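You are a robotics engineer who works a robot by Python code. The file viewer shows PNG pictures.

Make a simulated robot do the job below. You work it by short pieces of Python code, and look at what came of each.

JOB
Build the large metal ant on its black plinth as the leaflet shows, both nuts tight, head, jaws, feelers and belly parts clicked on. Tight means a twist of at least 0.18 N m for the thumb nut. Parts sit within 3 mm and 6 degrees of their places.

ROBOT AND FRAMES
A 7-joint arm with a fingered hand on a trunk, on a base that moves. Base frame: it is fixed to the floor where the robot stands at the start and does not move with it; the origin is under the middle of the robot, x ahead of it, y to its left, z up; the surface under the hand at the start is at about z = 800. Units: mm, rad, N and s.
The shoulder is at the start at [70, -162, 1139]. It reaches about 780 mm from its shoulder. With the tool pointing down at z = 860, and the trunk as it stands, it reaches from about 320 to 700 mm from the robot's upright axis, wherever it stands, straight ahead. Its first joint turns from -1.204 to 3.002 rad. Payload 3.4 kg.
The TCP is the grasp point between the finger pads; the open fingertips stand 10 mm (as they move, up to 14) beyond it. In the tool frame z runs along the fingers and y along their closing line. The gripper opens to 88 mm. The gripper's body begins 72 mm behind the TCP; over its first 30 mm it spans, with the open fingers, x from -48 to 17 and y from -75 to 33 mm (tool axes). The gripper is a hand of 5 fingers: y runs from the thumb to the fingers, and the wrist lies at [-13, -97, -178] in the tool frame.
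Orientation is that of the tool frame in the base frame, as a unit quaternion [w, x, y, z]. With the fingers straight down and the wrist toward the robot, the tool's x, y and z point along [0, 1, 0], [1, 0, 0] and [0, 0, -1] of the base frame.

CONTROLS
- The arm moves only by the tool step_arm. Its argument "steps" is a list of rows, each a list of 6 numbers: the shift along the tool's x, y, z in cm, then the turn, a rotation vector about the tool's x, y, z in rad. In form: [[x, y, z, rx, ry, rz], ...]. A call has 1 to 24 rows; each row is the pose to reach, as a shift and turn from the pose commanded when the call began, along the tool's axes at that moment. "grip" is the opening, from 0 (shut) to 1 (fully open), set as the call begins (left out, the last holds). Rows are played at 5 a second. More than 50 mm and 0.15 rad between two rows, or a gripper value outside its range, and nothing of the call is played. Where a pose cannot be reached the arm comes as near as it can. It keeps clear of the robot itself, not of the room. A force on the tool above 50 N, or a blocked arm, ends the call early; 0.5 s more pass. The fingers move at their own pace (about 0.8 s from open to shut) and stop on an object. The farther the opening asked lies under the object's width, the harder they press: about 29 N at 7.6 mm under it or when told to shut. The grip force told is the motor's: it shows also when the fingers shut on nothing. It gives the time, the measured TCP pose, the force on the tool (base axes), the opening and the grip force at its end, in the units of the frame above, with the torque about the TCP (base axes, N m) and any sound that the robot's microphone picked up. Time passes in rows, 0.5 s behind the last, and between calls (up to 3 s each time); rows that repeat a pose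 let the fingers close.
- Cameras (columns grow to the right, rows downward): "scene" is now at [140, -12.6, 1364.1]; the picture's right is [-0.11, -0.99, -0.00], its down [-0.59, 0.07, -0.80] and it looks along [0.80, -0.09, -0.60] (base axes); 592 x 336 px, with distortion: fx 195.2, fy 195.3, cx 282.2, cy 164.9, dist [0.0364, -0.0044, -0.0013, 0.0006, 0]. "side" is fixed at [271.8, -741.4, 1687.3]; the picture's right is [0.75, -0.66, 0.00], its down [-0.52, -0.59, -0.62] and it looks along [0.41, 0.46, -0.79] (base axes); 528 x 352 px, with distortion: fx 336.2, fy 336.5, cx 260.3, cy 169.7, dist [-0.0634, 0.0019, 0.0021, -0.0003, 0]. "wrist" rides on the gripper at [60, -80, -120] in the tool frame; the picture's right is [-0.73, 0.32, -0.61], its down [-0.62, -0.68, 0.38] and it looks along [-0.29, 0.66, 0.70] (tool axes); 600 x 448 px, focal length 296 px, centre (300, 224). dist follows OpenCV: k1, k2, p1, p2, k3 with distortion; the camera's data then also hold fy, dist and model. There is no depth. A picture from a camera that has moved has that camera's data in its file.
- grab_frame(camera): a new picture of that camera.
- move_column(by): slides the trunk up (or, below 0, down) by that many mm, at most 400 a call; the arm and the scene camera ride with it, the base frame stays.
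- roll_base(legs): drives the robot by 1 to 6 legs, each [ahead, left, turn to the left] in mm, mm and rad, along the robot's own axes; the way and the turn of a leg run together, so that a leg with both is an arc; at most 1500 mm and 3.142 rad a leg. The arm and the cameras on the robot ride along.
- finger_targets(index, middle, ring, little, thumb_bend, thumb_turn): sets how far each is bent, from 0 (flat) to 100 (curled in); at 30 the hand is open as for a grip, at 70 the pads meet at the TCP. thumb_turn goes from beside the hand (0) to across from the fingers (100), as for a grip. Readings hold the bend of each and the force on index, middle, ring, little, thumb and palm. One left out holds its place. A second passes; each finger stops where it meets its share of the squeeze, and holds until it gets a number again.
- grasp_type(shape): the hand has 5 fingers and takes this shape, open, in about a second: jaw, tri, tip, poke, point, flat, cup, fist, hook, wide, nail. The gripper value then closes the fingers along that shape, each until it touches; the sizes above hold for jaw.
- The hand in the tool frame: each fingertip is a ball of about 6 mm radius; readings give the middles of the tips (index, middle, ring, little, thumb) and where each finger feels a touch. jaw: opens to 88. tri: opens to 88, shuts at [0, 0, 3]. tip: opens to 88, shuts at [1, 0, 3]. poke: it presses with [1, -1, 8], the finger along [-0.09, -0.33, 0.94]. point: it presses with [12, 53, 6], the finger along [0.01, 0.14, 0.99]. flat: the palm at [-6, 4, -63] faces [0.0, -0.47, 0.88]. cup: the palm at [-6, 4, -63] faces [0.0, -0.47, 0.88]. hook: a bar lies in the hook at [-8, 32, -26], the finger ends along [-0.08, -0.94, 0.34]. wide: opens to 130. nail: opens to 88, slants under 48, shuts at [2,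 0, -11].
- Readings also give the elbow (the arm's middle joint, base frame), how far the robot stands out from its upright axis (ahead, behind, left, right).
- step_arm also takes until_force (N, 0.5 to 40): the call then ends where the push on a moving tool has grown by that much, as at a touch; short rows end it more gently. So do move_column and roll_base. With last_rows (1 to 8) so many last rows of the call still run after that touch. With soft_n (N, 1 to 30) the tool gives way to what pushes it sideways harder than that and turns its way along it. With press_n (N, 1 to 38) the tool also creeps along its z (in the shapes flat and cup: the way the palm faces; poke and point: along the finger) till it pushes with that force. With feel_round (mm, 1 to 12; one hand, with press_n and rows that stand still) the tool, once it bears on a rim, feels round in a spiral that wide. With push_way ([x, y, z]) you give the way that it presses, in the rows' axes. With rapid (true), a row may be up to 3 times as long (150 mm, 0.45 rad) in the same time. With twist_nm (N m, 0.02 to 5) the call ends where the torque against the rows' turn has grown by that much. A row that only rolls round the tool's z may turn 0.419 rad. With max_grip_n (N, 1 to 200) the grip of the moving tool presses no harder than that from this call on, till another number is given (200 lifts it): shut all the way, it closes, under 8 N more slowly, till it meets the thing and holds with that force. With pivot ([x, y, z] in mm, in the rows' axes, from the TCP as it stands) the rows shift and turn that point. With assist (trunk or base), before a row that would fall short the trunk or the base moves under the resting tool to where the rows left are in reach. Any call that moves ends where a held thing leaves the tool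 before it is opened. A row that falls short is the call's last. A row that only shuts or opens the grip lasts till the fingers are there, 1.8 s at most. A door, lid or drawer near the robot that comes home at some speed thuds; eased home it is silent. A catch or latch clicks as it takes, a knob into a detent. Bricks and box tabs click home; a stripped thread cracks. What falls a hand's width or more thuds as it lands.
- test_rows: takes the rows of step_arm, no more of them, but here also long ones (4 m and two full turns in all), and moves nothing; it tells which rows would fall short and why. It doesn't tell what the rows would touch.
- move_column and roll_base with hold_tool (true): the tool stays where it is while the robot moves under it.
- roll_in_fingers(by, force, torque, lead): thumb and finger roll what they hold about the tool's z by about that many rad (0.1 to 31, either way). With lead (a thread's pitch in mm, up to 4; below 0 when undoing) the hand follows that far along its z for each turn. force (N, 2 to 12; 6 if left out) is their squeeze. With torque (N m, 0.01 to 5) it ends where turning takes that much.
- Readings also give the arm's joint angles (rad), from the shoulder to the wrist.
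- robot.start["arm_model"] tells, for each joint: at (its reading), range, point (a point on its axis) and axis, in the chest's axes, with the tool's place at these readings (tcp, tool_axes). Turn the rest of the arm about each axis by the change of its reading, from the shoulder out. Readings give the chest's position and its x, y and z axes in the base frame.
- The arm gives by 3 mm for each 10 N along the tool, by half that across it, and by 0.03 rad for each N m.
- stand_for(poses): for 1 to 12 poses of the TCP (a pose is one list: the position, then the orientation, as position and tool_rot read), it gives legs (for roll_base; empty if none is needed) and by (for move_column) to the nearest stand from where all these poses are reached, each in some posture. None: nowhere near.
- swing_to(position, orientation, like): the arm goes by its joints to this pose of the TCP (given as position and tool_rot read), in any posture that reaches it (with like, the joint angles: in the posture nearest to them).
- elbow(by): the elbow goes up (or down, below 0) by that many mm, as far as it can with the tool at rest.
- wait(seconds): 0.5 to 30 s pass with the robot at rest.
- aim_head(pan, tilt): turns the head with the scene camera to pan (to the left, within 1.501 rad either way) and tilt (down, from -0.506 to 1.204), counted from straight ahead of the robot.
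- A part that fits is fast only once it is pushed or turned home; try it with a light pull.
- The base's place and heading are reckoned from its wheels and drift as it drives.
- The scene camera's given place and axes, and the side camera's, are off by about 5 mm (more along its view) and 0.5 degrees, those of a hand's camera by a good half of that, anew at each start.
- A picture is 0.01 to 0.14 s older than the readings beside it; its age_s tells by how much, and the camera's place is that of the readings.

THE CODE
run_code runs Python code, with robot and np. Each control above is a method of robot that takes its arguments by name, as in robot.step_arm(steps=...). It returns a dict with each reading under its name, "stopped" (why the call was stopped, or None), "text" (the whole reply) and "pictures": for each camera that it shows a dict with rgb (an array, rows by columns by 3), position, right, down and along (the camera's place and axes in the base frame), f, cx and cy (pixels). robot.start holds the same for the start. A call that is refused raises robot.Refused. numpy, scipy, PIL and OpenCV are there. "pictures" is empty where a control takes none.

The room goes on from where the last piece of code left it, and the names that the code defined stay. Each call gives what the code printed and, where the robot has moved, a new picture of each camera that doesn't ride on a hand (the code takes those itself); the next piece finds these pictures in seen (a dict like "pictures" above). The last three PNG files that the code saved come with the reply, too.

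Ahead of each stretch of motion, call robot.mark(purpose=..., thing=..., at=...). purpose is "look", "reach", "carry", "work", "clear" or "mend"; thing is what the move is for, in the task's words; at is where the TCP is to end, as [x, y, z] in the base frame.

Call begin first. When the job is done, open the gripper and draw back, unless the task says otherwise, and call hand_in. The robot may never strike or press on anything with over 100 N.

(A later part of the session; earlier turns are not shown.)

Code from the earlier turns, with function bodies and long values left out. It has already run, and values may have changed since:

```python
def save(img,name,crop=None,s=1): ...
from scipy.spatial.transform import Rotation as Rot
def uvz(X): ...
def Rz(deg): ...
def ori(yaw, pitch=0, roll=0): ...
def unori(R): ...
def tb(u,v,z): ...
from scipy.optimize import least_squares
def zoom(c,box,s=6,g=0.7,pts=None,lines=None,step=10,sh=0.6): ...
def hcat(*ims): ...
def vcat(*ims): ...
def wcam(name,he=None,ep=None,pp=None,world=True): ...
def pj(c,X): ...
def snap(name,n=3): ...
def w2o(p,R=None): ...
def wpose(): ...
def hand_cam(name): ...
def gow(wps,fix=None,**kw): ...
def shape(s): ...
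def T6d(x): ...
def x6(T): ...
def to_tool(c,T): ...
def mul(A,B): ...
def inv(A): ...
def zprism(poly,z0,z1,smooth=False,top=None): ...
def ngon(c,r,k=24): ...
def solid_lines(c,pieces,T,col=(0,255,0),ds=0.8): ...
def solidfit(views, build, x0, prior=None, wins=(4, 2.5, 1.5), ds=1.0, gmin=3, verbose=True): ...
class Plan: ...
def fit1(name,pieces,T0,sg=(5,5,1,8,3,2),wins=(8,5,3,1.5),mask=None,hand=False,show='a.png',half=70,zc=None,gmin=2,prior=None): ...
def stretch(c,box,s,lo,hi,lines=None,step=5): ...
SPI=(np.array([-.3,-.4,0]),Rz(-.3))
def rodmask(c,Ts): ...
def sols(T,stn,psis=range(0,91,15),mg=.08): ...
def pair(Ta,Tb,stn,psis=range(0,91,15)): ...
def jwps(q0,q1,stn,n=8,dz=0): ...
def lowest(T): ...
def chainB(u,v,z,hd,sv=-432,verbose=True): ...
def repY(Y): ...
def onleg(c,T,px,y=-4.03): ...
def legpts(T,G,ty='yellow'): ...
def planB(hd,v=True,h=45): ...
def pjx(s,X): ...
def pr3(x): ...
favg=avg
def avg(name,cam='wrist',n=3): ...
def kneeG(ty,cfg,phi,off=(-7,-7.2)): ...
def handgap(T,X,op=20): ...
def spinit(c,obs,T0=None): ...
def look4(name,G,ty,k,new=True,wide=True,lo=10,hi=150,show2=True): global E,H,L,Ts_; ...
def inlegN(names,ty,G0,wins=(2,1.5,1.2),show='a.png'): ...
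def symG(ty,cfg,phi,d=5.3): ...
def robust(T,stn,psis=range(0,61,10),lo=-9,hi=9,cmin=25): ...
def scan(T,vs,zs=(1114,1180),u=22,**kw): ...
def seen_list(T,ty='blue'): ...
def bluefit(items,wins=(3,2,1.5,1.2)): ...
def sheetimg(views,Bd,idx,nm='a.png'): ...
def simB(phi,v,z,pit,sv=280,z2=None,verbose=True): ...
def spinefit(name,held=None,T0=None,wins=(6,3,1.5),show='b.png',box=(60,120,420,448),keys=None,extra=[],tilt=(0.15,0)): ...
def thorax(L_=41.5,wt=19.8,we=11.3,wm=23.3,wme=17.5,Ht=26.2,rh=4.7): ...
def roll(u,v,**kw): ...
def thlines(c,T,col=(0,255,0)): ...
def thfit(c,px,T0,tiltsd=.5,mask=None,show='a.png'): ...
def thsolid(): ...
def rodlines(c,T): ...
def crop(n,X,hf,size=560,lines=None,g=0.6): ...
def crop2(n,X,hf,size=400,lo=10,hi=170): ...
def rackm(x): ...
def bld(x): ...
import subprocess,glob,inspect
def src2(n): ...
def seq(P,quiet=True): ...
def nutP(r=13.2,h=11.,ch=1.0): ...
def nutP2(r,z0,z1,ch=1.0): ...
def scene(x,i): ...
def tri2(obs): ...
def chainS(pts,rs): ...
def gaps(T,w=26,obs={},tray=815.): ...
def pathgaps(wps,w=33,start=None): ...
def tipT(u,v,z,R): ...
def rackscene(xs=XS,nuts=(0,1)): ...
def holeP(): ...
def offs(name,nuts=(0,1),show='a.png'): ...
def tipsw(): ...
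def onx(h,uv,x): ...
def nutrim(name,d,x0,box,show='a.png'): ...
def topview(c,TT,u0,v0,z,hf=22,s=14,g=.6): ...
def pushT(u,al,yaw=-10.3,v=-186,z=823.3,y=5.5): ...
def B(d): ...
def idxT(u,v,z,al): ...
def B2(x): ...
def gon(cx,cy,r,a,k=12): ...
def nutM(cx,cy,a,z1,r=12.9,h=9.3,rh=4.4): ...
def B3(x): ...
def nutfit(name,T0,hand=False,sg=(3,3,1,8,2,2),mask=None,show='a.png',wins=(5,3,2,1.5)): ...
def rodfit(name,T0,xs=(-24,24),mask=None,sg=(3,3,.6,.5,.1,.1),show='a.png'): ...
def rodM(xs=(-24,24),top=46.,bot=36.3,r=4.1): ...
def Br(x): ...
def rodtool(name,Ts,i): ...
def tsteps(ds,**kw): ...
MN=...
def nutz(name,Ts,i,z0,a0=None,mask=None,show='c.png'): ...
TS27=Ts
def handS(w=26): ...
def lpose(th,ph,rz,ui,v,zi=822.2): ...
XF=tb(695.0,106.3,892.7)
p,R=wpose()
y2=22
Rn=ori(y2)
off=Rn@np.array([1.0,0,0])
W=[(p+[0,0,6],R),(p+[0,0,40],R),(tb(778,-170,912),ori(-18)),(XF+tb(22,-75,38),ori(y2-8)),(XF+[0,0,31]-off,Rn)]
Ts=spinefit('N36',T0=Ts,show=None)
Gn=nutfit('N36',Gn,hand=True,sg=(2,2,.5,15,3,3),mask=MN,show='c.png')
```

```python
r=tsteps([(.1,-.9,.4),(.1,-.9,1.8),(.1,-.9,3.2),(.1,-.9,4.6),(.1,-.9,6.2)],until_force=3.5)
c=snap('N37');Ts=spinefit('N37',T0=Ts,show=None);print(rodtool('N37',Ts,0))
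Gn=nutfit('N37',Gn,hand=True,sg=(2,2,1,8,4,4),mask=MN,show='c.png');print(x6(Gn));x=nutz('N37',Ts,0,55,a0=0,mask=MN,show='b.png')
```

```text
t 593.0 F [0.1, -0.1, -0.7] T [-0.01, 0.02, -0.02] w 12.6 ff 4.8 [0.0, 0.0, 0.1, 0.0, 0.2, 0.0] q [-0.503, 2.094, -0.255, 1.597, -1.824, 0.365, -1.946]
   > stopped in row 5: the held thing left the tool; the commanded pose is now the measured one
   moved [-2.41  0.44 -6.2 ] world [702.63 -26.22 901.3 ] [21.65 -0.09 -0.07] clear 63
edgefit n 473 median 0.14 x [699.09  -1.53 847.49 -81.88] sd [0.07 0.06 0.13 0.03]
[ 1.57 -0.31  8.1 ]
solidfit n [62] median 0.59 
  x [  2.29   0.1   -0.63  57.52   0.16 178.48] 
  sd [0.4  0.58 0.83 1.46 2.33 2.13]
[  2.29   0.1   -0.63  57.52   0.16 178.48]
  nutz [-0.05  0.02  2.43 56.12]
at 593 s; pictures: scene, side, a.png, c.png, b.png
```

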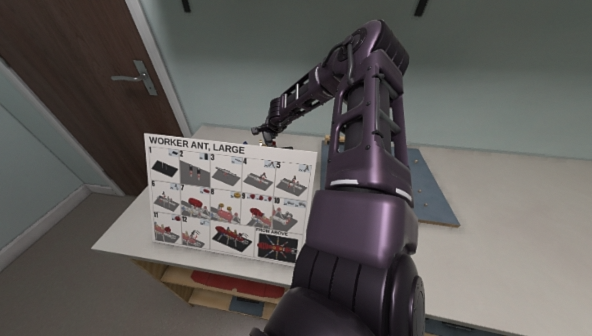

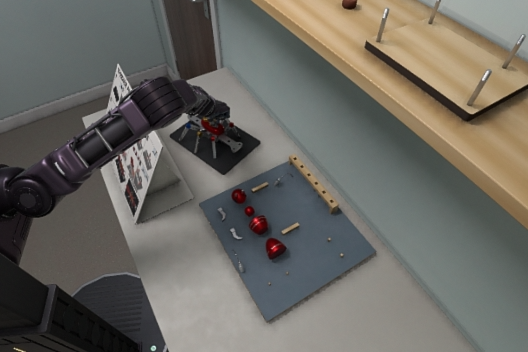

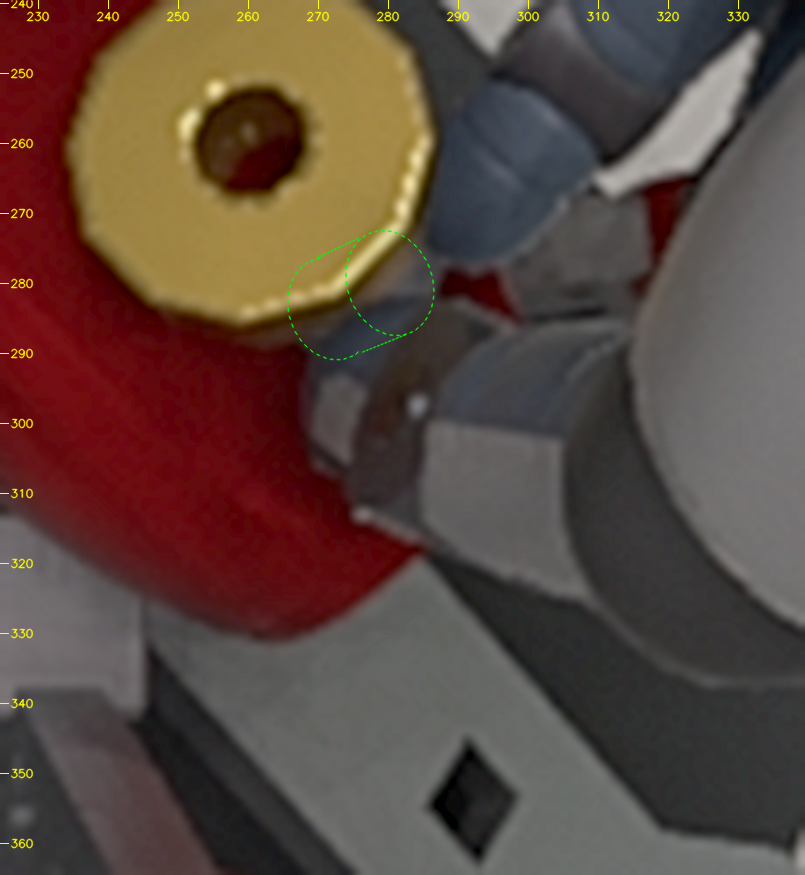

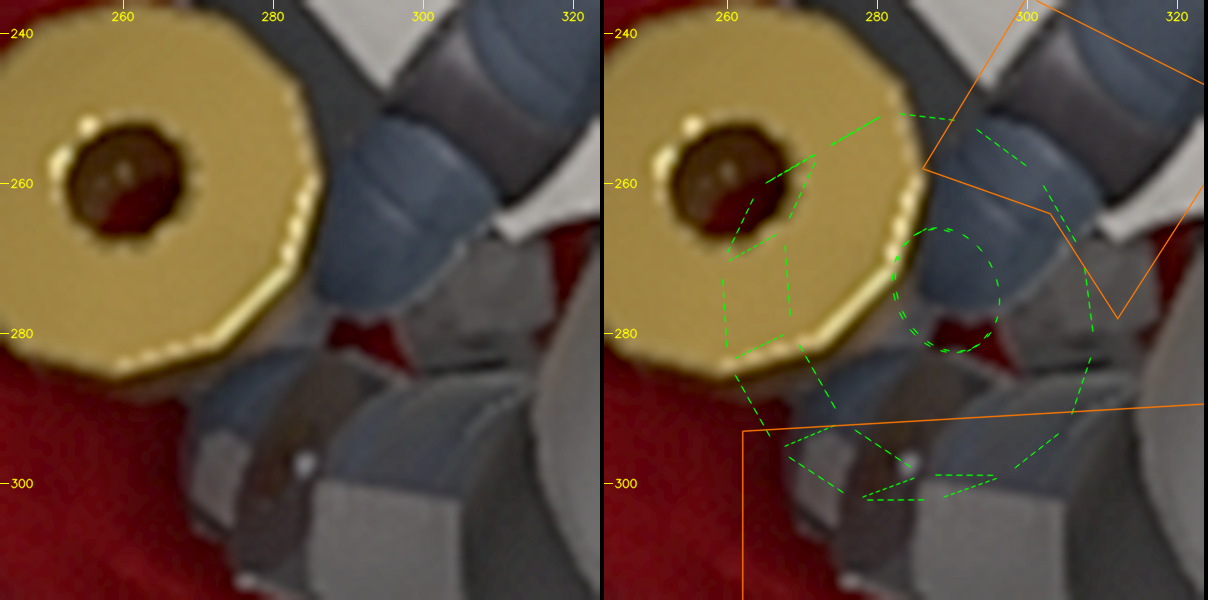

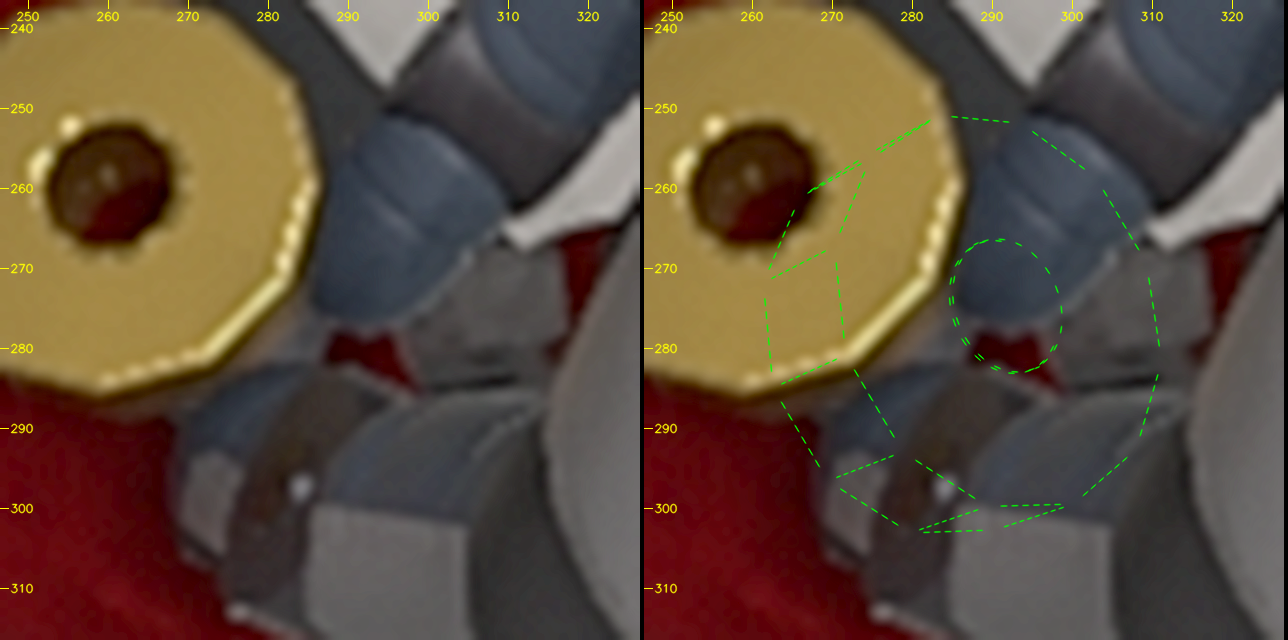

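```python
print(r['text'][:700])
c=snap('N38');save(zoom(c,(170,170,360,340),6,step=20,g=.6),'b.png')
best=[]
for tilt in (25,35):
    T0=(np.array([15.,1,3]),Rot.from_euler('y',-tilt,degrees=True).as_matrix()@T6d(np.r_[0,0,0,60,0,180])[1])
    Gf=nutfit('N38',T0,hand=True,sg=(5,5,5,15,15,15),mask=[np.array([[286,250],[330,230],[330,340],[266,340],[268,289],[286,277]],np.float32)],show='c.png',wins=(10,6,3,1.5));print(x6(Gf),Gf[1][:,2])
print(robot.grab_frame(camera='wrist')['time_s'] if False else '')
```

```text
time_s: 593.0
position: [698.0, -37.6, 901.3]
tool_rot: [0.0, 0.572, 0.82, -0.001]
force: [0.1, -0.1, -0.7]
ft_torque: [-0.01, 0.02, -0.02]
gripper_width: 12.6
finger_force: 4.8
shape: tip
bend: [68.0, 93.0, 95.0, 97.0, 64.0, 100.0]
finger forces: [0.0, 0.0, 0.1, 0.0, 0.2, 0.0]
fingertips: [[1.5, 8.9, 3.3], [-7.7, -3.0, -40.1], [-20.8, -5.5, -47.3], [-31.4, -6.8, -51.9], [0.4, -10.8, 1.9]]
joint angles: [-0.503, 2.094, -0.255, 1.597, -1.824, 0.365, -1.946]
elbow: [454.6, -217.8, 1242.7]
joints allow a turn about the tool's z of: [1.745, 0.0]
trunk travel left (down, up): [-612.0, 328.0]
robot x, y, heading: [4.1, -99.1, 0.953]
stands out: [488.0, 261.0, 261.0, 586.0]
chest position: [5.3, -9
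solidfit n [140] median 0.31 
  x [ 17.39   0.86   6.2   45.57   8.19 151.72] 
  sd [0.29 0.53 0.85 1.24 1.35 1.6 ]
[ 17.39   0.86   6.2   45.57   8.19 151.72] [ 0.25 -0.42 -0.87]
solidfit n [134] median 0.31 
  x [ 17.65   0.45   5.64  40.94   3.48 148.2 ] 
  sd [0.3  0.52 0.84 1.24 1.4  1.92]
[ 17.65   0.45   5.64  40.94   3.48 148.2 ] [ 0.31 -0.43 -0.85]
at 593 s; pictures: b.png, c.png
```

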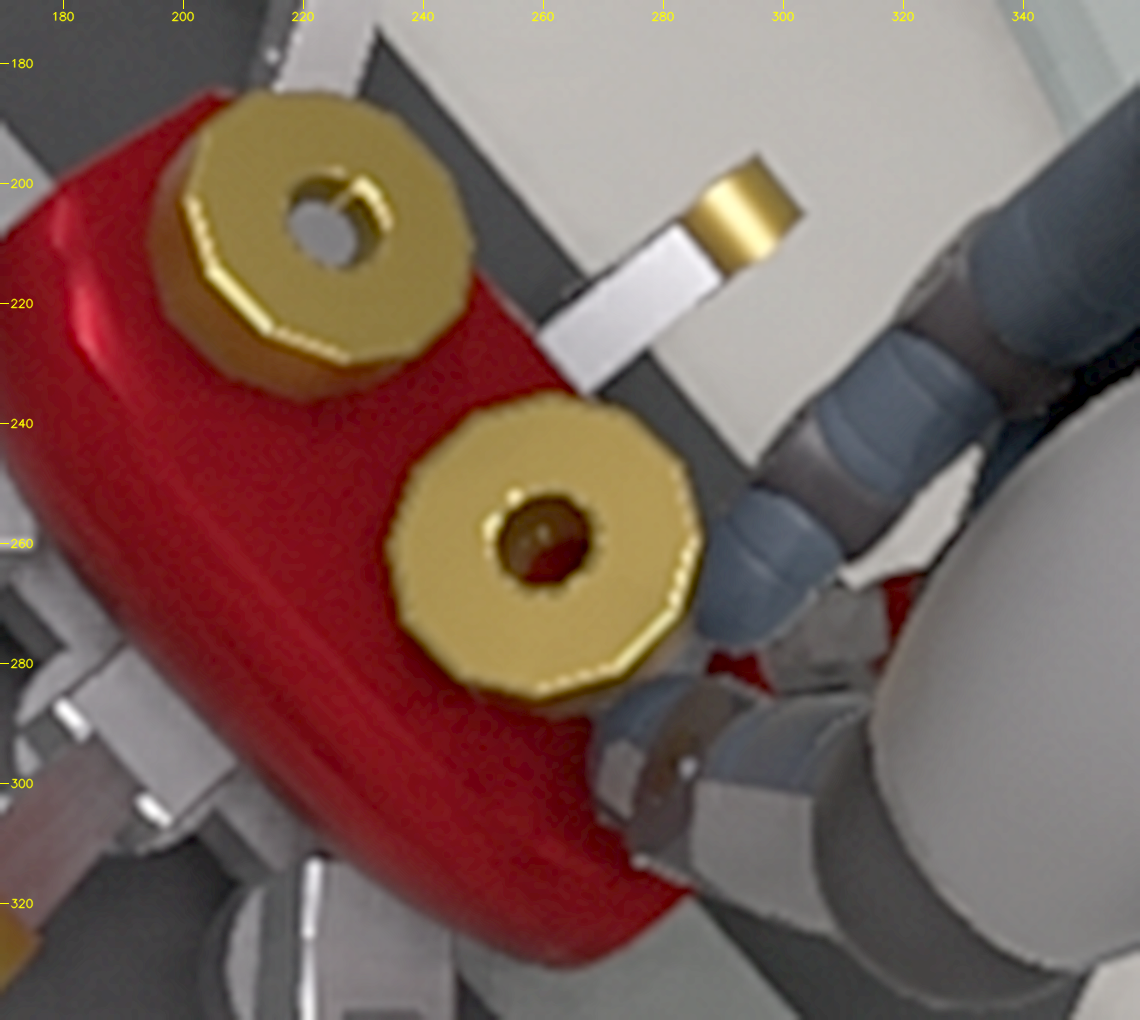

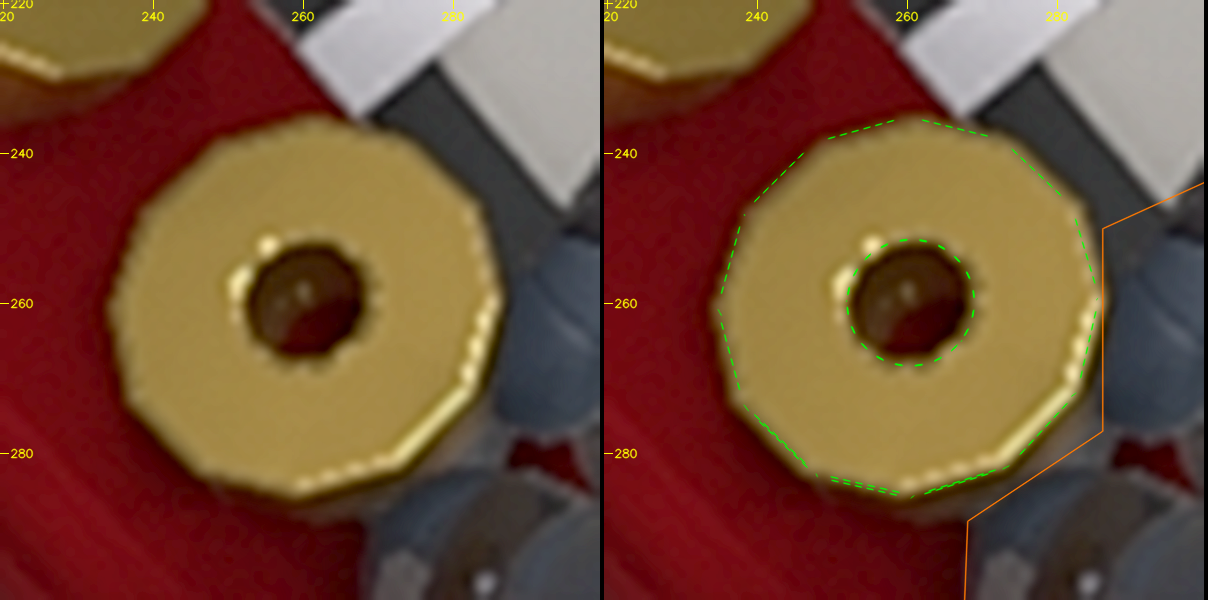

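```python
c=snap('N39',n=6);h=hand_cam('N39')
def disc(P0,n,r,k=48):
    n=n/np.linalg.norm(n);a=np.cross(n,[0,1,0]);a/=np.linalg.norm(a);b=np.cross(n,a);t=np.linspace(0,2*np.pi,k+1);return P0+r*(np.cos(t)[:,None]*a+np.sin(t)[:,None]*b)
ims=[stretch(h,(226,226,296,296),9,10,200)]
for P0,n in (((18.2,-.6,4),(.55,-.39,-.74)),((18.2,-.6,4),(.45,-.42,-.79)),((18.2,-.6,4),(.45,-.3,-.84))):
    P0=np.array(P0);n=np.array(n);n/=np.linalg.norm(n)
    L=[pj(h,disc(P0,n,13)),(pj(h,disc(P0-n*8.6,n,13)),(0,255,255)),pj(h,disc(P0,n,4.2)),(pj(h,disc(P0-n*12,n,4.1)),(255,0,255))]
    ims.append(zoom(h,(226,226,296,296),9,lines=L,g=.55))
save(vcat(hcat(*ims[:2]),hcat(*ims[2:])),'b.png')
a=favg('side',8);pp=np.ravel(pjx(a,wpose()[0]));save(zoom(a,(pp[0]-30,pp[1]-25,pp[0]+30,pp[1]+25),14),'a.png')
```

```text
at 593 s; pictures: b.png, a.png
```

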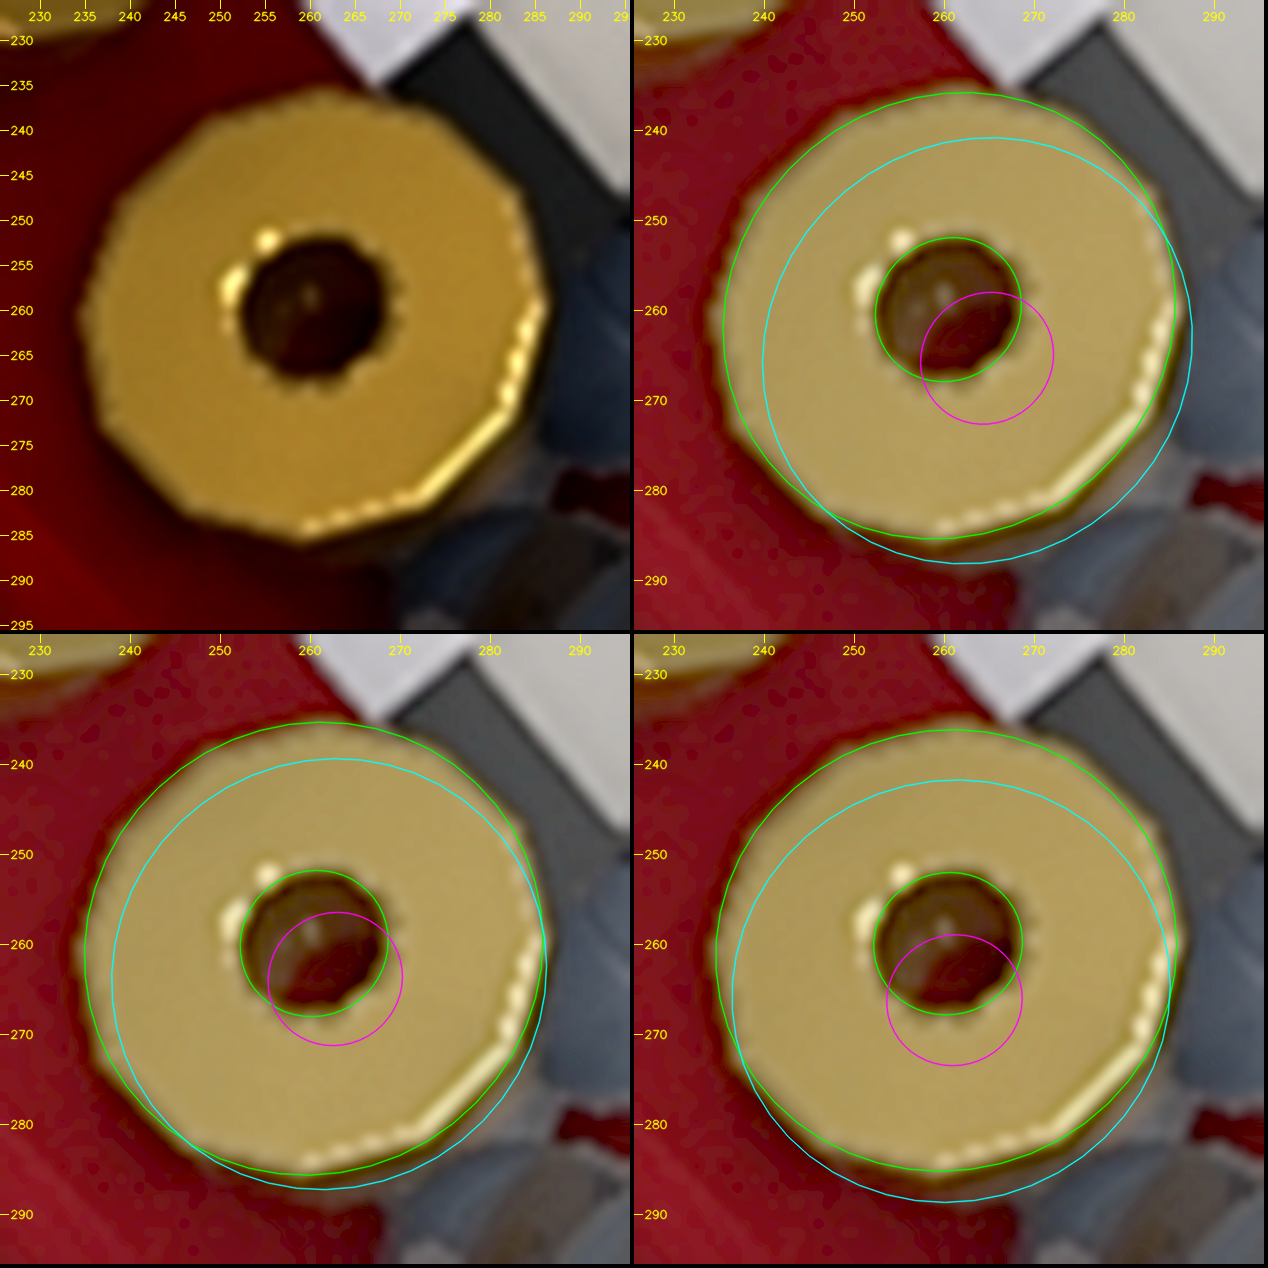

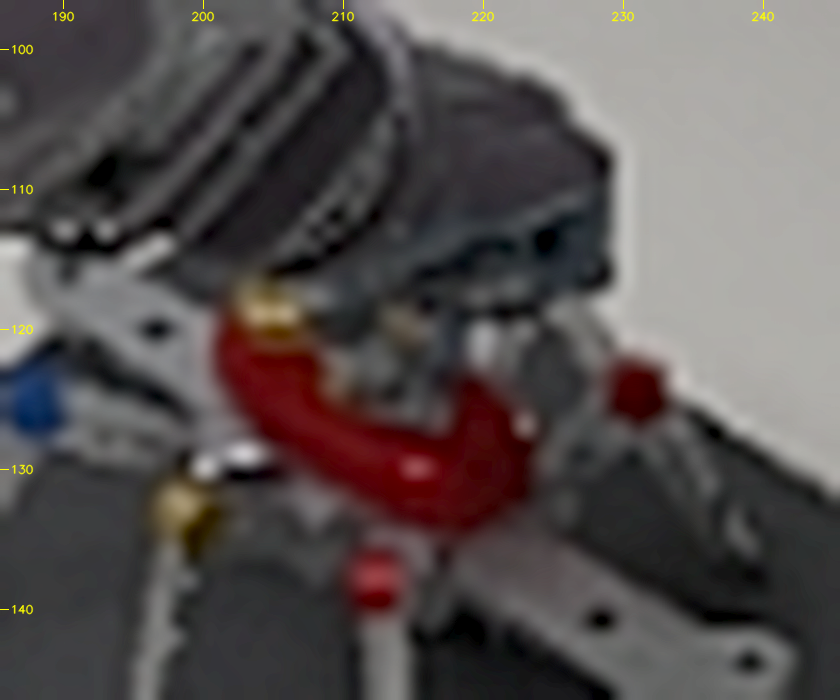

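```python
robot.mark(purpose='mend',thing='second thumb nut, let it settle on the thorax',at=[float(a) for a in w2o(wpose()[0])])
r=tsteps([(-.8,0,0),(-1.8,0,0),(-3,0,0),(-4.3,0,-.2),(-5.7,0,-.5),(-7,0,-1)],grip=0.19)
c=snap('N40');save(zoom(c,(170,170,360,340),6,step=20,g=.6),'b.png');print(r['fingertips'])
```

```text
t 595.0 F [0.6, 0.3, 0.7] T [-0.01, -0.03, 0.03] w 17.4 ff 0.0 [0.1, 0.0, 0.1, 0.0, 0.0, 0.0] q [-0.487, 2.089, -0.278, 1.588, -1.799, 0.351, -1.977]
   moved [ 3.7  -7.91 -0.8 ] world [706.34 -34.13 900.5 ] [21.65 -0.09 -0.07] clear 66
[[-1.0, 14.1, 3.0], [-7.2, -3.0, -40.6], [-20.7, -6.2, -45.8], [-29.1, -7.0, -51.6], [-0.2, -15.2, 2.5]]
at 595 s; pictures: scene, side, b.png
```

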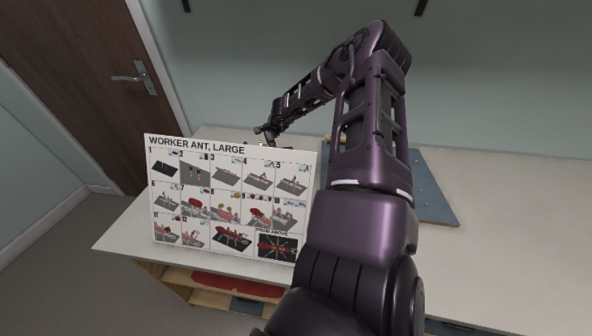

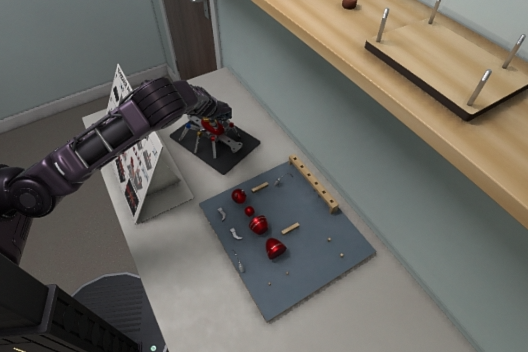

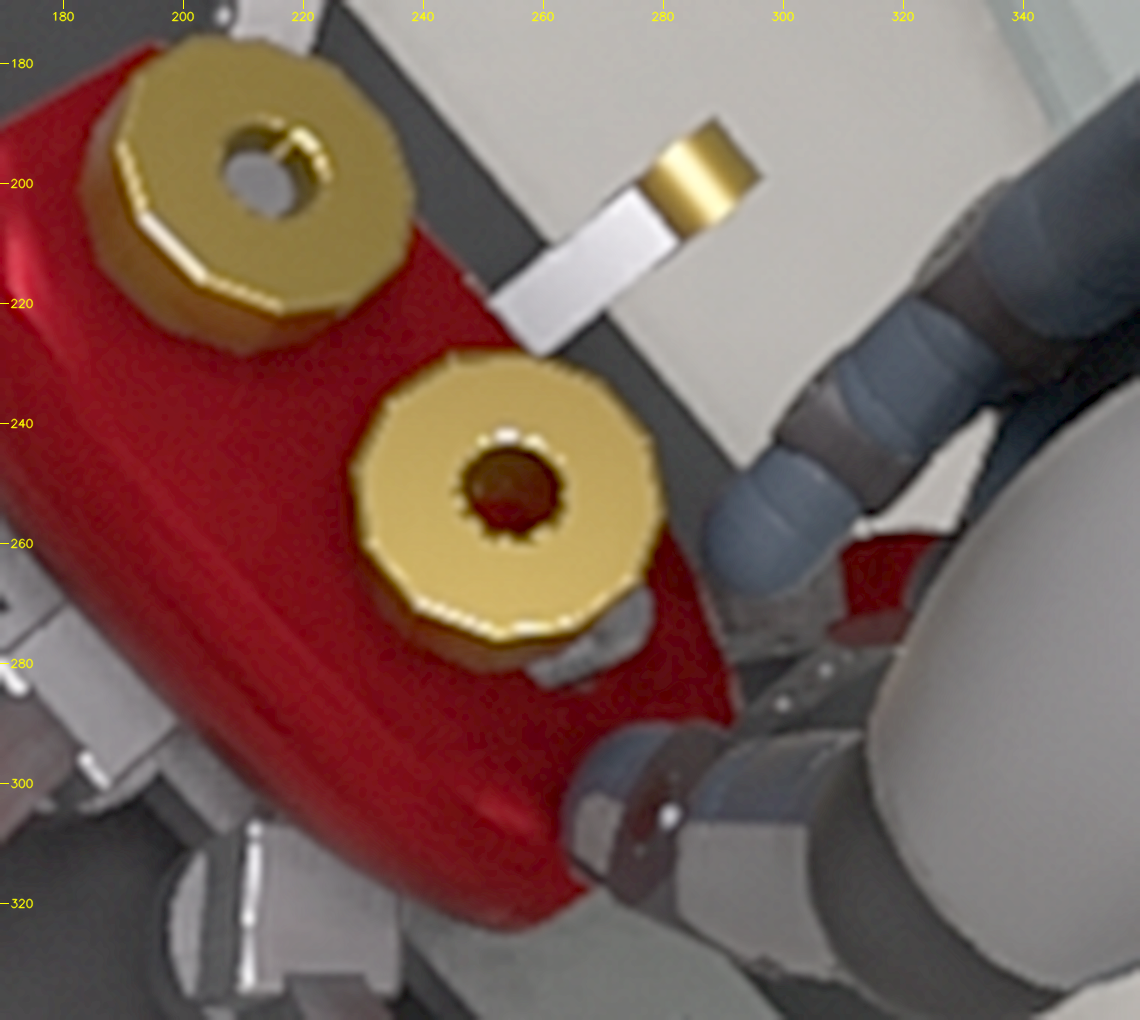

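```python
c=snap('N41',n=6);h=hand_cam('N41');Ts=spinefit('N41',T0=Ts,show=None);rt=rodtool('N41',Ts,0);print('rod',rt)
def nT(P0,n,a):
    n=np.array(n,float);n/=np.linalg.norm(n);ex=np.cross([0,1,0],n);ex/=np.linalg.norm(ex);R=np.c_[ex,np.cross(n,ex),n];return (np.array(P0,float),R@Rz(a))
def nutfit2(h,P0,n,a,mask=[],show='c.png'):
    n=np.array(n,float)/np.linalg.norm(n);x0=np.r_[P0,n[:2],a];M_=[zprism(gon(0,0,13.09,15),-8.4,0),zprism(ngon((0,0),4.2,20),-.01,.35,smooth=True)]
    TT_=lambda x:nT(x[:3],[x[3],x[4],-np.sqrt(1-x[3]**2-x[4]**2)],x[5])
    x=solidfit([(h,mask)],lambda x:[(M_,TT_(x))],x0,lambda x:(x-x0)/np.array([5,5,5,.1,.1,20]),wins=(4,2.5,1.5),ds=.6);T=TT_(x);p=pj(h,T[0]);b=(p[0]-36,p[1]-36,p[0]+36,p[1]+36)
    save(hcat(zoom(h,b,9,g=.55),zoom(h,b,9,g=.55,lines=solid_lines(h,M_,T)+[(pj(h,disc(T[0]-T[1][:,2]*12,T[1][:,2],4.1)),(255,0,255))])),show);return T
for a in (0,15):
    Gf=nutfit2(h,(23,1,2),(.42,-.3,-.86),a);print(Gf[0],Gf[1][:,2],np.degrees(np.arccos(-Gf[1][2,2])))
```

```text
edgefit n 415 median 0.13 x [700.52  -3.28 846.31 -81.89] sd [0.07 0.06 0.12 0.03]
rod [ 8.12 -0.14  8.47]
solidfit n [269] median 0.37 
  x [21.96  3.9   7.69  0.34 -0.51  6.01] 
  sd [0.21 0.4  0.63 0.02 0.02 0.99]
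[21.96  3.9   7.69] [ 0.34 -0.51 -0.79] 37.509978641135554
solidfit n [265] median 0.53 
  x [21.97  4.01  7.9   0.32 -0.5  21.59] 
  sd [0.21 0.42 0.65 0.02 0.02 1.36]
[21.97  4.01  7.9 ] [ 0.32 -0.5  -0.8 ] 36.513883447503396
at 595 s; pictures: a.png, c.png
```

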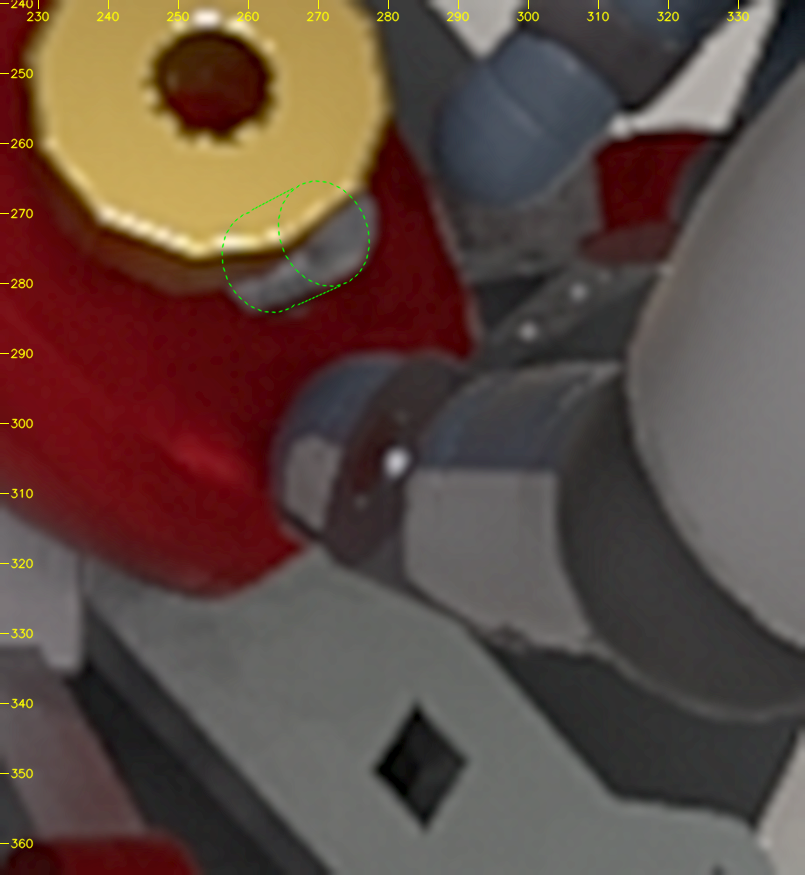

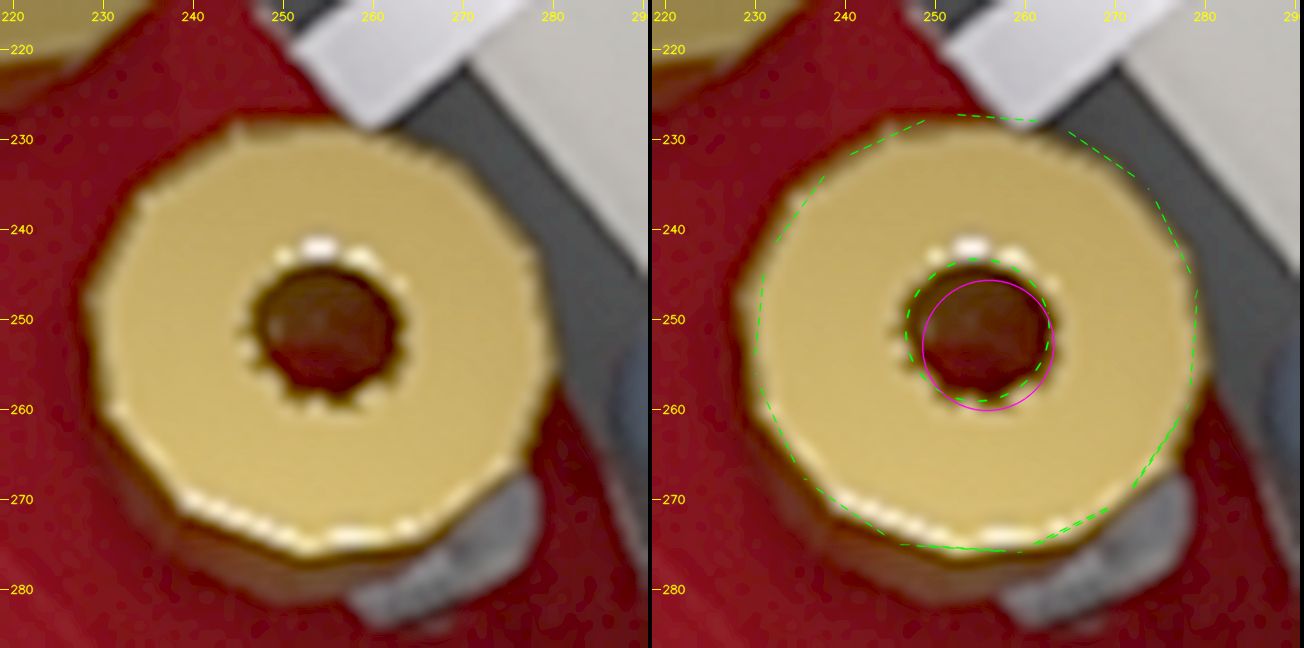

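```python
cv=lambda P_:np.c_[230+(np.array(P_)[:,0]-103)/9,230+(np.array(P_)[:,1]-139)/9]
top=cv([(237,123),(140,198),(83,297),(103,414),(180,510),(305,556),(420,539),(520,472),(559,370),(541,248),(465,162),(352,122)]);bot=cv([(168,553),(282,601)]);arc=cv([(282,362),(325,345),(378,358)])
def res(x,sgn):
    T=nT(x[:3],[x[3],x[4],-np.sqrt(1-x[3]**2-x[4]**2)],x[5]);t=np.radians(sgn*30*np.arange(12));Vt=np.c_[13.09*np.cos(t),13.09*np.sin(t),np.zeros(12)]
    r1=(pj(h,Vt@T[1].T+T[0])-top).ravel();r2=(pj(h,(Vt[4:6]-[0,0,8.4])@T[1].T+T[0])-bot).ravel()
    D_=pj(h,disc(T[0]-T[1][:,2]*11.5,T[1][:,2],4.1,200));r3=np.array([np.linalg.norm(D_-a,axis=1).min() for a in arc])
    return np.r_[r1,r2,r3*.7]
best=min((least_squares(res,np.r_[23,1,3,.4,-.2,a],args=(s,)) for s in (1,-1) for a in range(0,360,60)),key=lambda s:s.cost);x=best.x;print(x,np.sqrt(2*best.cost/len(best.fun)))
Gf=nT(x[:3],[x[3],x[4],-np.sqrt(1-x[3]**2-x[4]**2)],x[5]);print('tilt',np.degrees(np.arccos(-Gf[1][2,2])))
M_=[zprism(gon(0,0,13.09,0),-8.4,0),zprism(ngon((0,0),4.2,20),-.01,.35,smooth=True)];b=(219,215,291,287)
save(zoom(h,b,9,g=.55,lines=solid_lines(h,M_,Gf)+[(pj(h,disc(Gf[0]-Gf[1][:,2]*11.5,Gf[1][:,2],4.1)),(255,0,255))]),'c.png')
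cw=wcam('N41');Tw=(cw['tp']+cw['tR']@Gf[0],cw['tR']@Gf[1]);Ta=mul(Ts,inv(SPI));Tna=mul(inv(Ta),Tw);print('in ant frame',Tna[0],Tna[1][:,2])
Vb=(np.c_[gon(0,0,13.09,0),np.full(12,-8.4)])@Tna[1].T+Tna[0];print(Vb.round(1))
```

```text
code395:4: RuntimeWarning: invalid value encountered in sqrt
  T=nT(x[:3],[x[3],x[4],-np.sqrt(1-x[3]**2-x[4]**2)],x[5]);t=np.radians(sgn*30*np.arange(12));Vt=np.c_[13.09*np.cos(t),13.09*np.sin(t),np.zeros(12)]
[ 23.94  -0.69   0.68   0.38  -0.19 139.06] 0.4989036198859969
tilt 24.951177436225333
in ant frame [ 7.78 -5.32 53.5 ] [-0.33 -0.27  0.91]
[[ -0.9   2.9  43.5]
 [ -1.7  -3.4  41.3]
 [  0.7  -9.7  40.4]
 [  5.8 -14.2  40.9]
 [ 12.1 -15.7  42.7]
 [ 18.  -13.8  45.4]
 [ 21.9  -9.   48.2]
 [ 22.8  -2.7  50.4]
 [ 20.4   3.6  51.4]
 [ 15.3   8.   50.9]
 [  9.    9.5  49.1]
 [  3.    7.7  46.4]]
at 595 s; pictures: c.png
```

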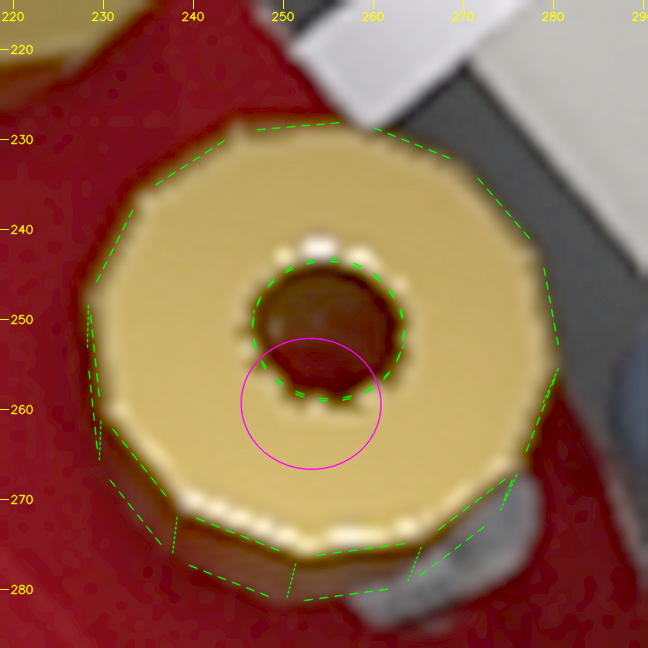

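```python
Pn=cw['tp']+cw['tR']@np.array([23.4,0.4,2.3]);nn=Tw[1][:,2];print(uvz(Pn),nn,mul(inv(Ta),(Pn,np.eye(3)))[0])
def alignz(R,z):
    a=np.cross(R[:,2],z);s=np.linalg.norm(a);return Rot.from_rotvec(a/s*np.arcsin(min(s,1))).as_matrix()@R
for yw in (0,10,22,35,48):
    Rg=alignz(ori(yw),-nn);G_=Pn-Rg@np.array([-.3,0,-.5]);print(yw,unori(Rg).round(1))
    tips={k:(inv(Ta)[1]@(G_+Rg@np.array(t)-Ta[0])).round(1) for k,t in dict(i=(7,21,4.2),m=(-7.5,21,4.2),t=(0,-22,5.3)).items()};print('   ',tips)
    P=Plan().go([(wpose()[0]+[0,0,18],wpose()[1]),(G_-Rg[:,2]*22,Rg)],' pre').go([(G_,Rg)],' grip')
```

```text
[688.2  117.59 898.17] [-0.31  0.28  0.91] [ 8.06 -4.13 51.88]
0 [  2.8  18.3 -17.3]
    {'i': array([ 4.7, 18.3, 52.1]), 'm': array([18.3, 15.6, 56.3]), 't': array([  7.7, -23.3,  39.6])}
 pre     ok clr  -9 mg 0.29 |q6| 0.35 [-0.81  2.27  0.06  1.77 -2.31  1.11 -1.13] psi 35 clr -9 [680. 123. 918.] [  3.  18. -17.]
 grip    ok clr  -9 mg 0.27 |q6| 1.09 [-0.88  2.26  0.07  1.74 -2.35  1.09 -1.1 ] psi 34 clr -4 [688. 118. 898.] [  3.  18. -17.]
10 [ 12.7  15.1 -20.1]
    {'i': array([ 1.2, 17.5, 50.6]), 'm': array([14.9, 17.2, 55.5]), 't': array([ 11.3, -23.8,  40.8])}
 pre     ok clr  -2 mg 0.33 |q6| 0.35 [-0.75  2.23  0.01  1.8  -2.38  1.01 -1.28] psi 37 clr -2 [680. 123. 918.] [ 13.  15. -20.]
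 grip    ok clr  -2 mg 0.34 |q6| 0.99 [-0.82  2.21  0.03  1.76 -2.43  0.99 -1.24] psi 36 clr 1 [688. 118. 898.] [ 13.  15. -20.]
22 [ 24.2  10.7 -22.7]
    {'i': array([-2.6, 15.7, 48.7]), 'm': array([10.5, 18.3, 54.2]), 't': array([ 15.6, -23.4,  42.4])}
 pre     ok clr   8 mg 0.38 |q6| 0.35 [-0.67  2.19 -0.05  1.81 -2.42  0.87 -1.47] psi 38 clr 8 [680. 123. 918.] [ 24.  11. -23.]
 grip    ok clr   8 mg 0.38 |q6| 0.85 [-0.74  2.16 -0.02  1.77 -2.48  0.85 -1.44] psi 38 clr 10 [688. 118. 898.] [ 24.  11. -23.]
35 [ 36.2   5.5 -24.4]
    {'i': array([-6.2, 12.8, 46.6]), 'm': array([ 5.8, 18.4, 52.6]), 't': array([ 19.9, -22.1,  44.4])}
 pre     ok clr  22 mg 0.40 |q6| 0.35 [-0.59  2.17 -0.11  1.78 -2.4   0.69 -1.72] psi 39 clr 22 [680. 123. 918.] [ 36.   5. -24.]
 grip    ok clr  22 mg 0.40 |q6| 0.68 [-0.66  2.12 -0.08  1.75 -2.46  0.68 -1.69] psi 39 clr 23 [688. 118. 898.] [ 36.   5. -24.]
48 [ 48.   0. -25.]
    {'i': array([-8.9,  9.1, 44.5]), 'm': array([ 1.2, 17.5, 50.6]), 't': array([ 23.8, -19.7,  46.5])}
 pre     ok clr  39 mg 0.39 |q6| 0.35 [-0.55  2.18 -0.18  1.74 -2.28  0.48 -2.01] psi 37 clr 39 [680. 122. 918.] [ 48.   0. -25.]
 grip    ok clr  37 mg 0.39 |q6| 0.48 [-0.61  2.13 -0.14  1.7  -2.34  0.48 -2.  ] psi 38 clr 37 [688. 118. 898.] [ 48.   0. -25.]
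at 595 s; pictures: none, as the robot has not moved
```

```python
Rg=alignz(ori(41),-nn);G_=Pn-Rg@np.array([-.3,0,-.5]);p,R=wpose()
W=[(p+[0,0,16],R),(G_-Rg[:,2]*22,Rg)];Plan().go(W).go([(G_,Rg)])
robot.mark(purpose='mend',thing='second thumb nut, grip it anew',at=[float(a) for a in w2o(G_)])
shape('tri')
gow(W,v=15,w=0.1,grip=0.42,fix=0)
c=snap('N42',n=5);h=hand_cam('N42');print(c['r']['fingertips'])
G0=to_tool(c,(Pn,Tw[1]));Tw0=(Pn,Tw[1])
M_=[zprism(gon(0,0,13.09,0),-8.4,0),zprism(ngon((0,0),4.3,20),-.01,.35,smooth=True)]
Gf=fit1('N42',M_,G0,sg=(2,2,2,8,5,5),wins=(4,2.5,1.5),hand=True);print(x6(G0),x6(Gf),Gf[1][:,2])
Ts=spinefit('N42',T0=Ts,box=(60,120,380,448))
```

```text
go       ok clr  30 mg 0.40 |q6| 0.35 [-0.57  2.17 -0.14  1.77 -2.36  0.6  -1.84] psi 38 clr 30 [680. 122. 918.] [ 42.   3. -25.]
go       ok clr  29 mg 0.40 |q6| 0.59 [-0.63  2.12 -0.11  1.73 -2.42  0.59 -1.83] psi 39 clr 29 [688. 118. 898.] [ 42.   3. -25.]
tri 81.4 [[6.7, 48.0, 3.3], [-6.9, 46.9, 4.4], [-20.7, -6.2, -45.8], [-29.1, -7.0, -51.6], [-0.2, -49.5, 1.4]]
t 598.4 F [-0.1, -0.2, 0.4] T [-0.03, 0.02, -0.01] w 35.9 ff 0.1 [0.1, 0.0, 0.2, 0.0, 0.0, 0.0] q [-0.539, 2.161, -0.154, 1.792, -2.374, 0.618, -1.843]
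   world [690.52  -5.92 917.6 ] [ 41.63   2.89 -24.8 ] err [-0.63  0.06  0.06] psi 39 clear 27
[[6.9, 25.2, 3.9], [-6.4, 24.3, 3.8], [-20.7, -6.2, -45.8], [-31.6, -7.3, -52.1], [-0.2, -25.2, 2.9]]
solidfit n [88] median 0.19 
  x [  0.02  -0.15  21.54  57.86   0.41 183.64] 
  sd [0.47 0.67 1.17 2.09 1.62 1.22]
[ -0.67   0.47  21.76  58.09   0.06 179.95] [   0.02   -0.15   21.54   57.86    0.41 -176.36] [-0.06  0.03 -1.  ]
Traceback (most recent call last):
  File "code397", line 10, in <module>
    Ts=spinefit('N42',T0=Ts,box=(60,120,380,448))
  File "code283", line 5, in spinefit
    m+=rodmask(c,T0);x0=x6(T0)[:4];M=spine_model(keys);fn_=rigid(M,.8)
                                     ~~~~~~~~~~~^^^^^^
TypeError: 'numpy.ndarray' object is not callable
at 598 s; pictures: scene, side, a.png
```

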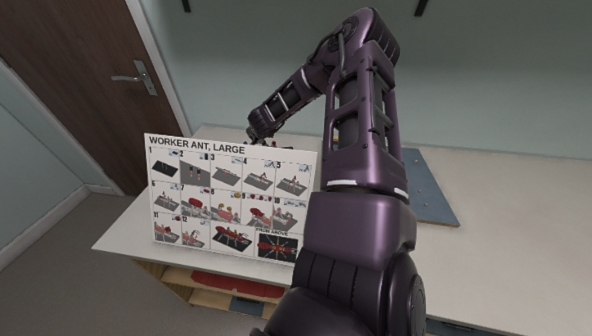

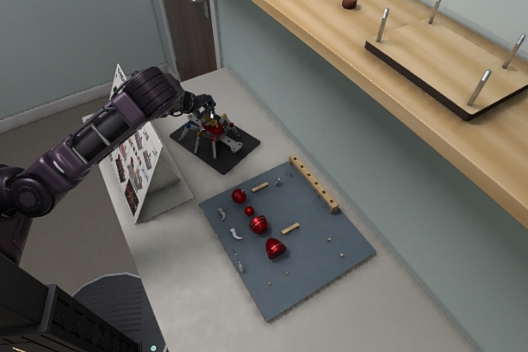

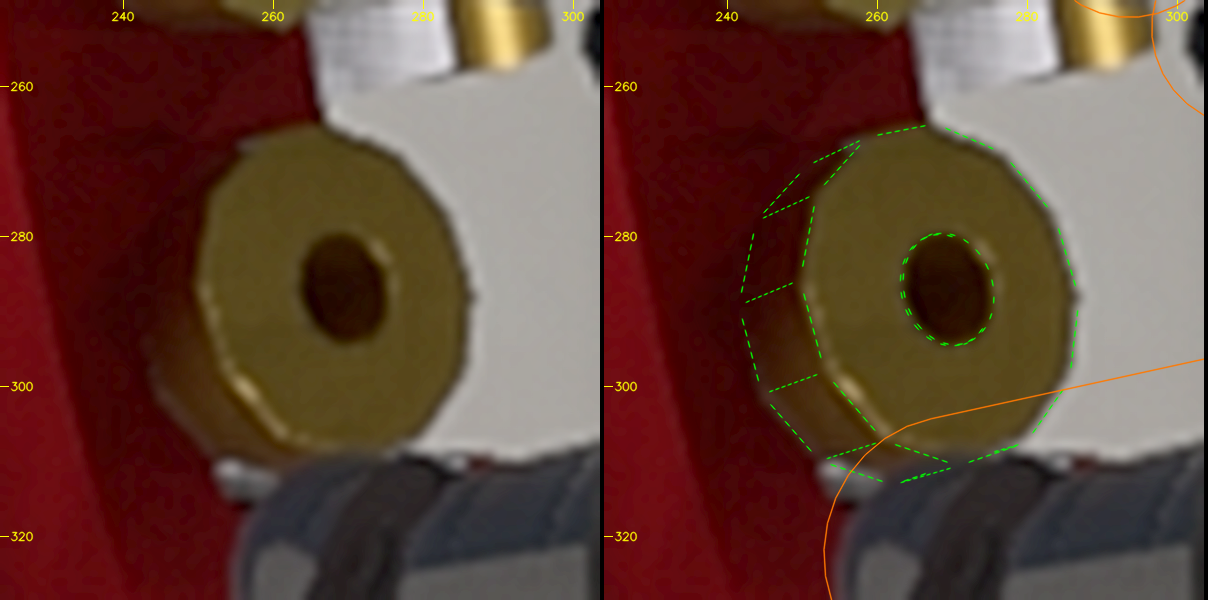

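```python
import re,ast
bad=[]
for fpath in sorted(glob.glob('/workdir/runs/start0/lib*.py'),key=lambda s:int(re.findall(r'lib(\d+)',s)[0])):
    t=open(fpath).read()
    for node in ast.parse(t).body:
        if isinstance(node,(ast.FunctionDef,ast.ClassDef)):
            o=globals().get(node.name)
            if not callable(o) or (hasattr(o,'__code__') and o.__code__.co_filename.startswith('code') and int(o.__code__.co_filename[4:])>325): bad.append((node.name,fpath.split('/')[-1],ast.get_source_segment(t,node)))
for b in bad: print(b[0],b[1],type(globals().get(b[0])),b[2][:150].replace('\n',' | '))
```

```text
best lib2.py <class 'scipy.optimize._optimize.OptimizeResult'> def best(p,R,stand,q0=None): |     f=family(np.array(p,float),R,stand,QS if q0 is None else q0) |     if not f: return None |     c=[clear(q,stand) for q in
tips lib8.py <class 'dict'> def tips(c): return [(pj(c,ball(c,c['tp']+c['tR']@np.array(t),5.7)),(255,160,0)) for i,t in enumerate(c['r']['fingertips']) if i in (0,1,4)]
arc lib18.py <class 'numpy.ndarray'> def arc(x,y,r,a0,a1,z=0,k=14): |     t=np.radians(np.linspace(a0,a1,k));return np.c_[x+r*np.cos(t),y+r*np.sin(t),np.full(k,z)]
at 598 s; pictures: none, as the robot has not moved
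```

```python
for b in bad: exec(b[2],globals())
Ts=spinefit('N42',T0=Ts,box=(60,120,380,448))
r=tsteps([(0,.2,6),(.2,.3,13),(.2,.3,18.5),(.2,.3,21.8)],until_force=3.5)
c=snap('N43',n=4);Gf=fit1('N43',M_,(Gf[0]-[.2,.3,21.8],Gf[1]),sg=(2,2,1,8,3,3),wins=(4,2.5,1.5),hand=True);print(x6(Gf),Gf[1][:,2])
```

```text
edgefit n 388 median 0.08 x [699.74  -3.03 845.89 -81.68] sd [0.14 0.07 0.14 0.04]
t 599.7 F [-0.1, 0.0, -0.2] T [0.01, 0.03, -0.03] w 35.9 ff 0.1 [0.1, 0.0, 0.1, 0.0, 0.0, 0.0] q [-0.602, 2.112, -0.12, 1.754, -2.431, 0.613, -1.827]
   moved [  6.85  -5.83 -18.4 ] world [697.37 -11.75 899.2 ] [ 41.63   2.89 -24.8 ] clear 27
solidfit n [85] median 0.18 
  x [  -0.06   -0.34   -0.58   54.84    0.78 -176.35] 
  sd [0.35 0.5  0.74 2.32 1.27 0.93]
[  -0.06   -0.34   -0.58   54.84    0.78 -176.35] [-0.06  0.03 -1.  ]
at 600 s; pictures: scene, side, b.png, a.png
```

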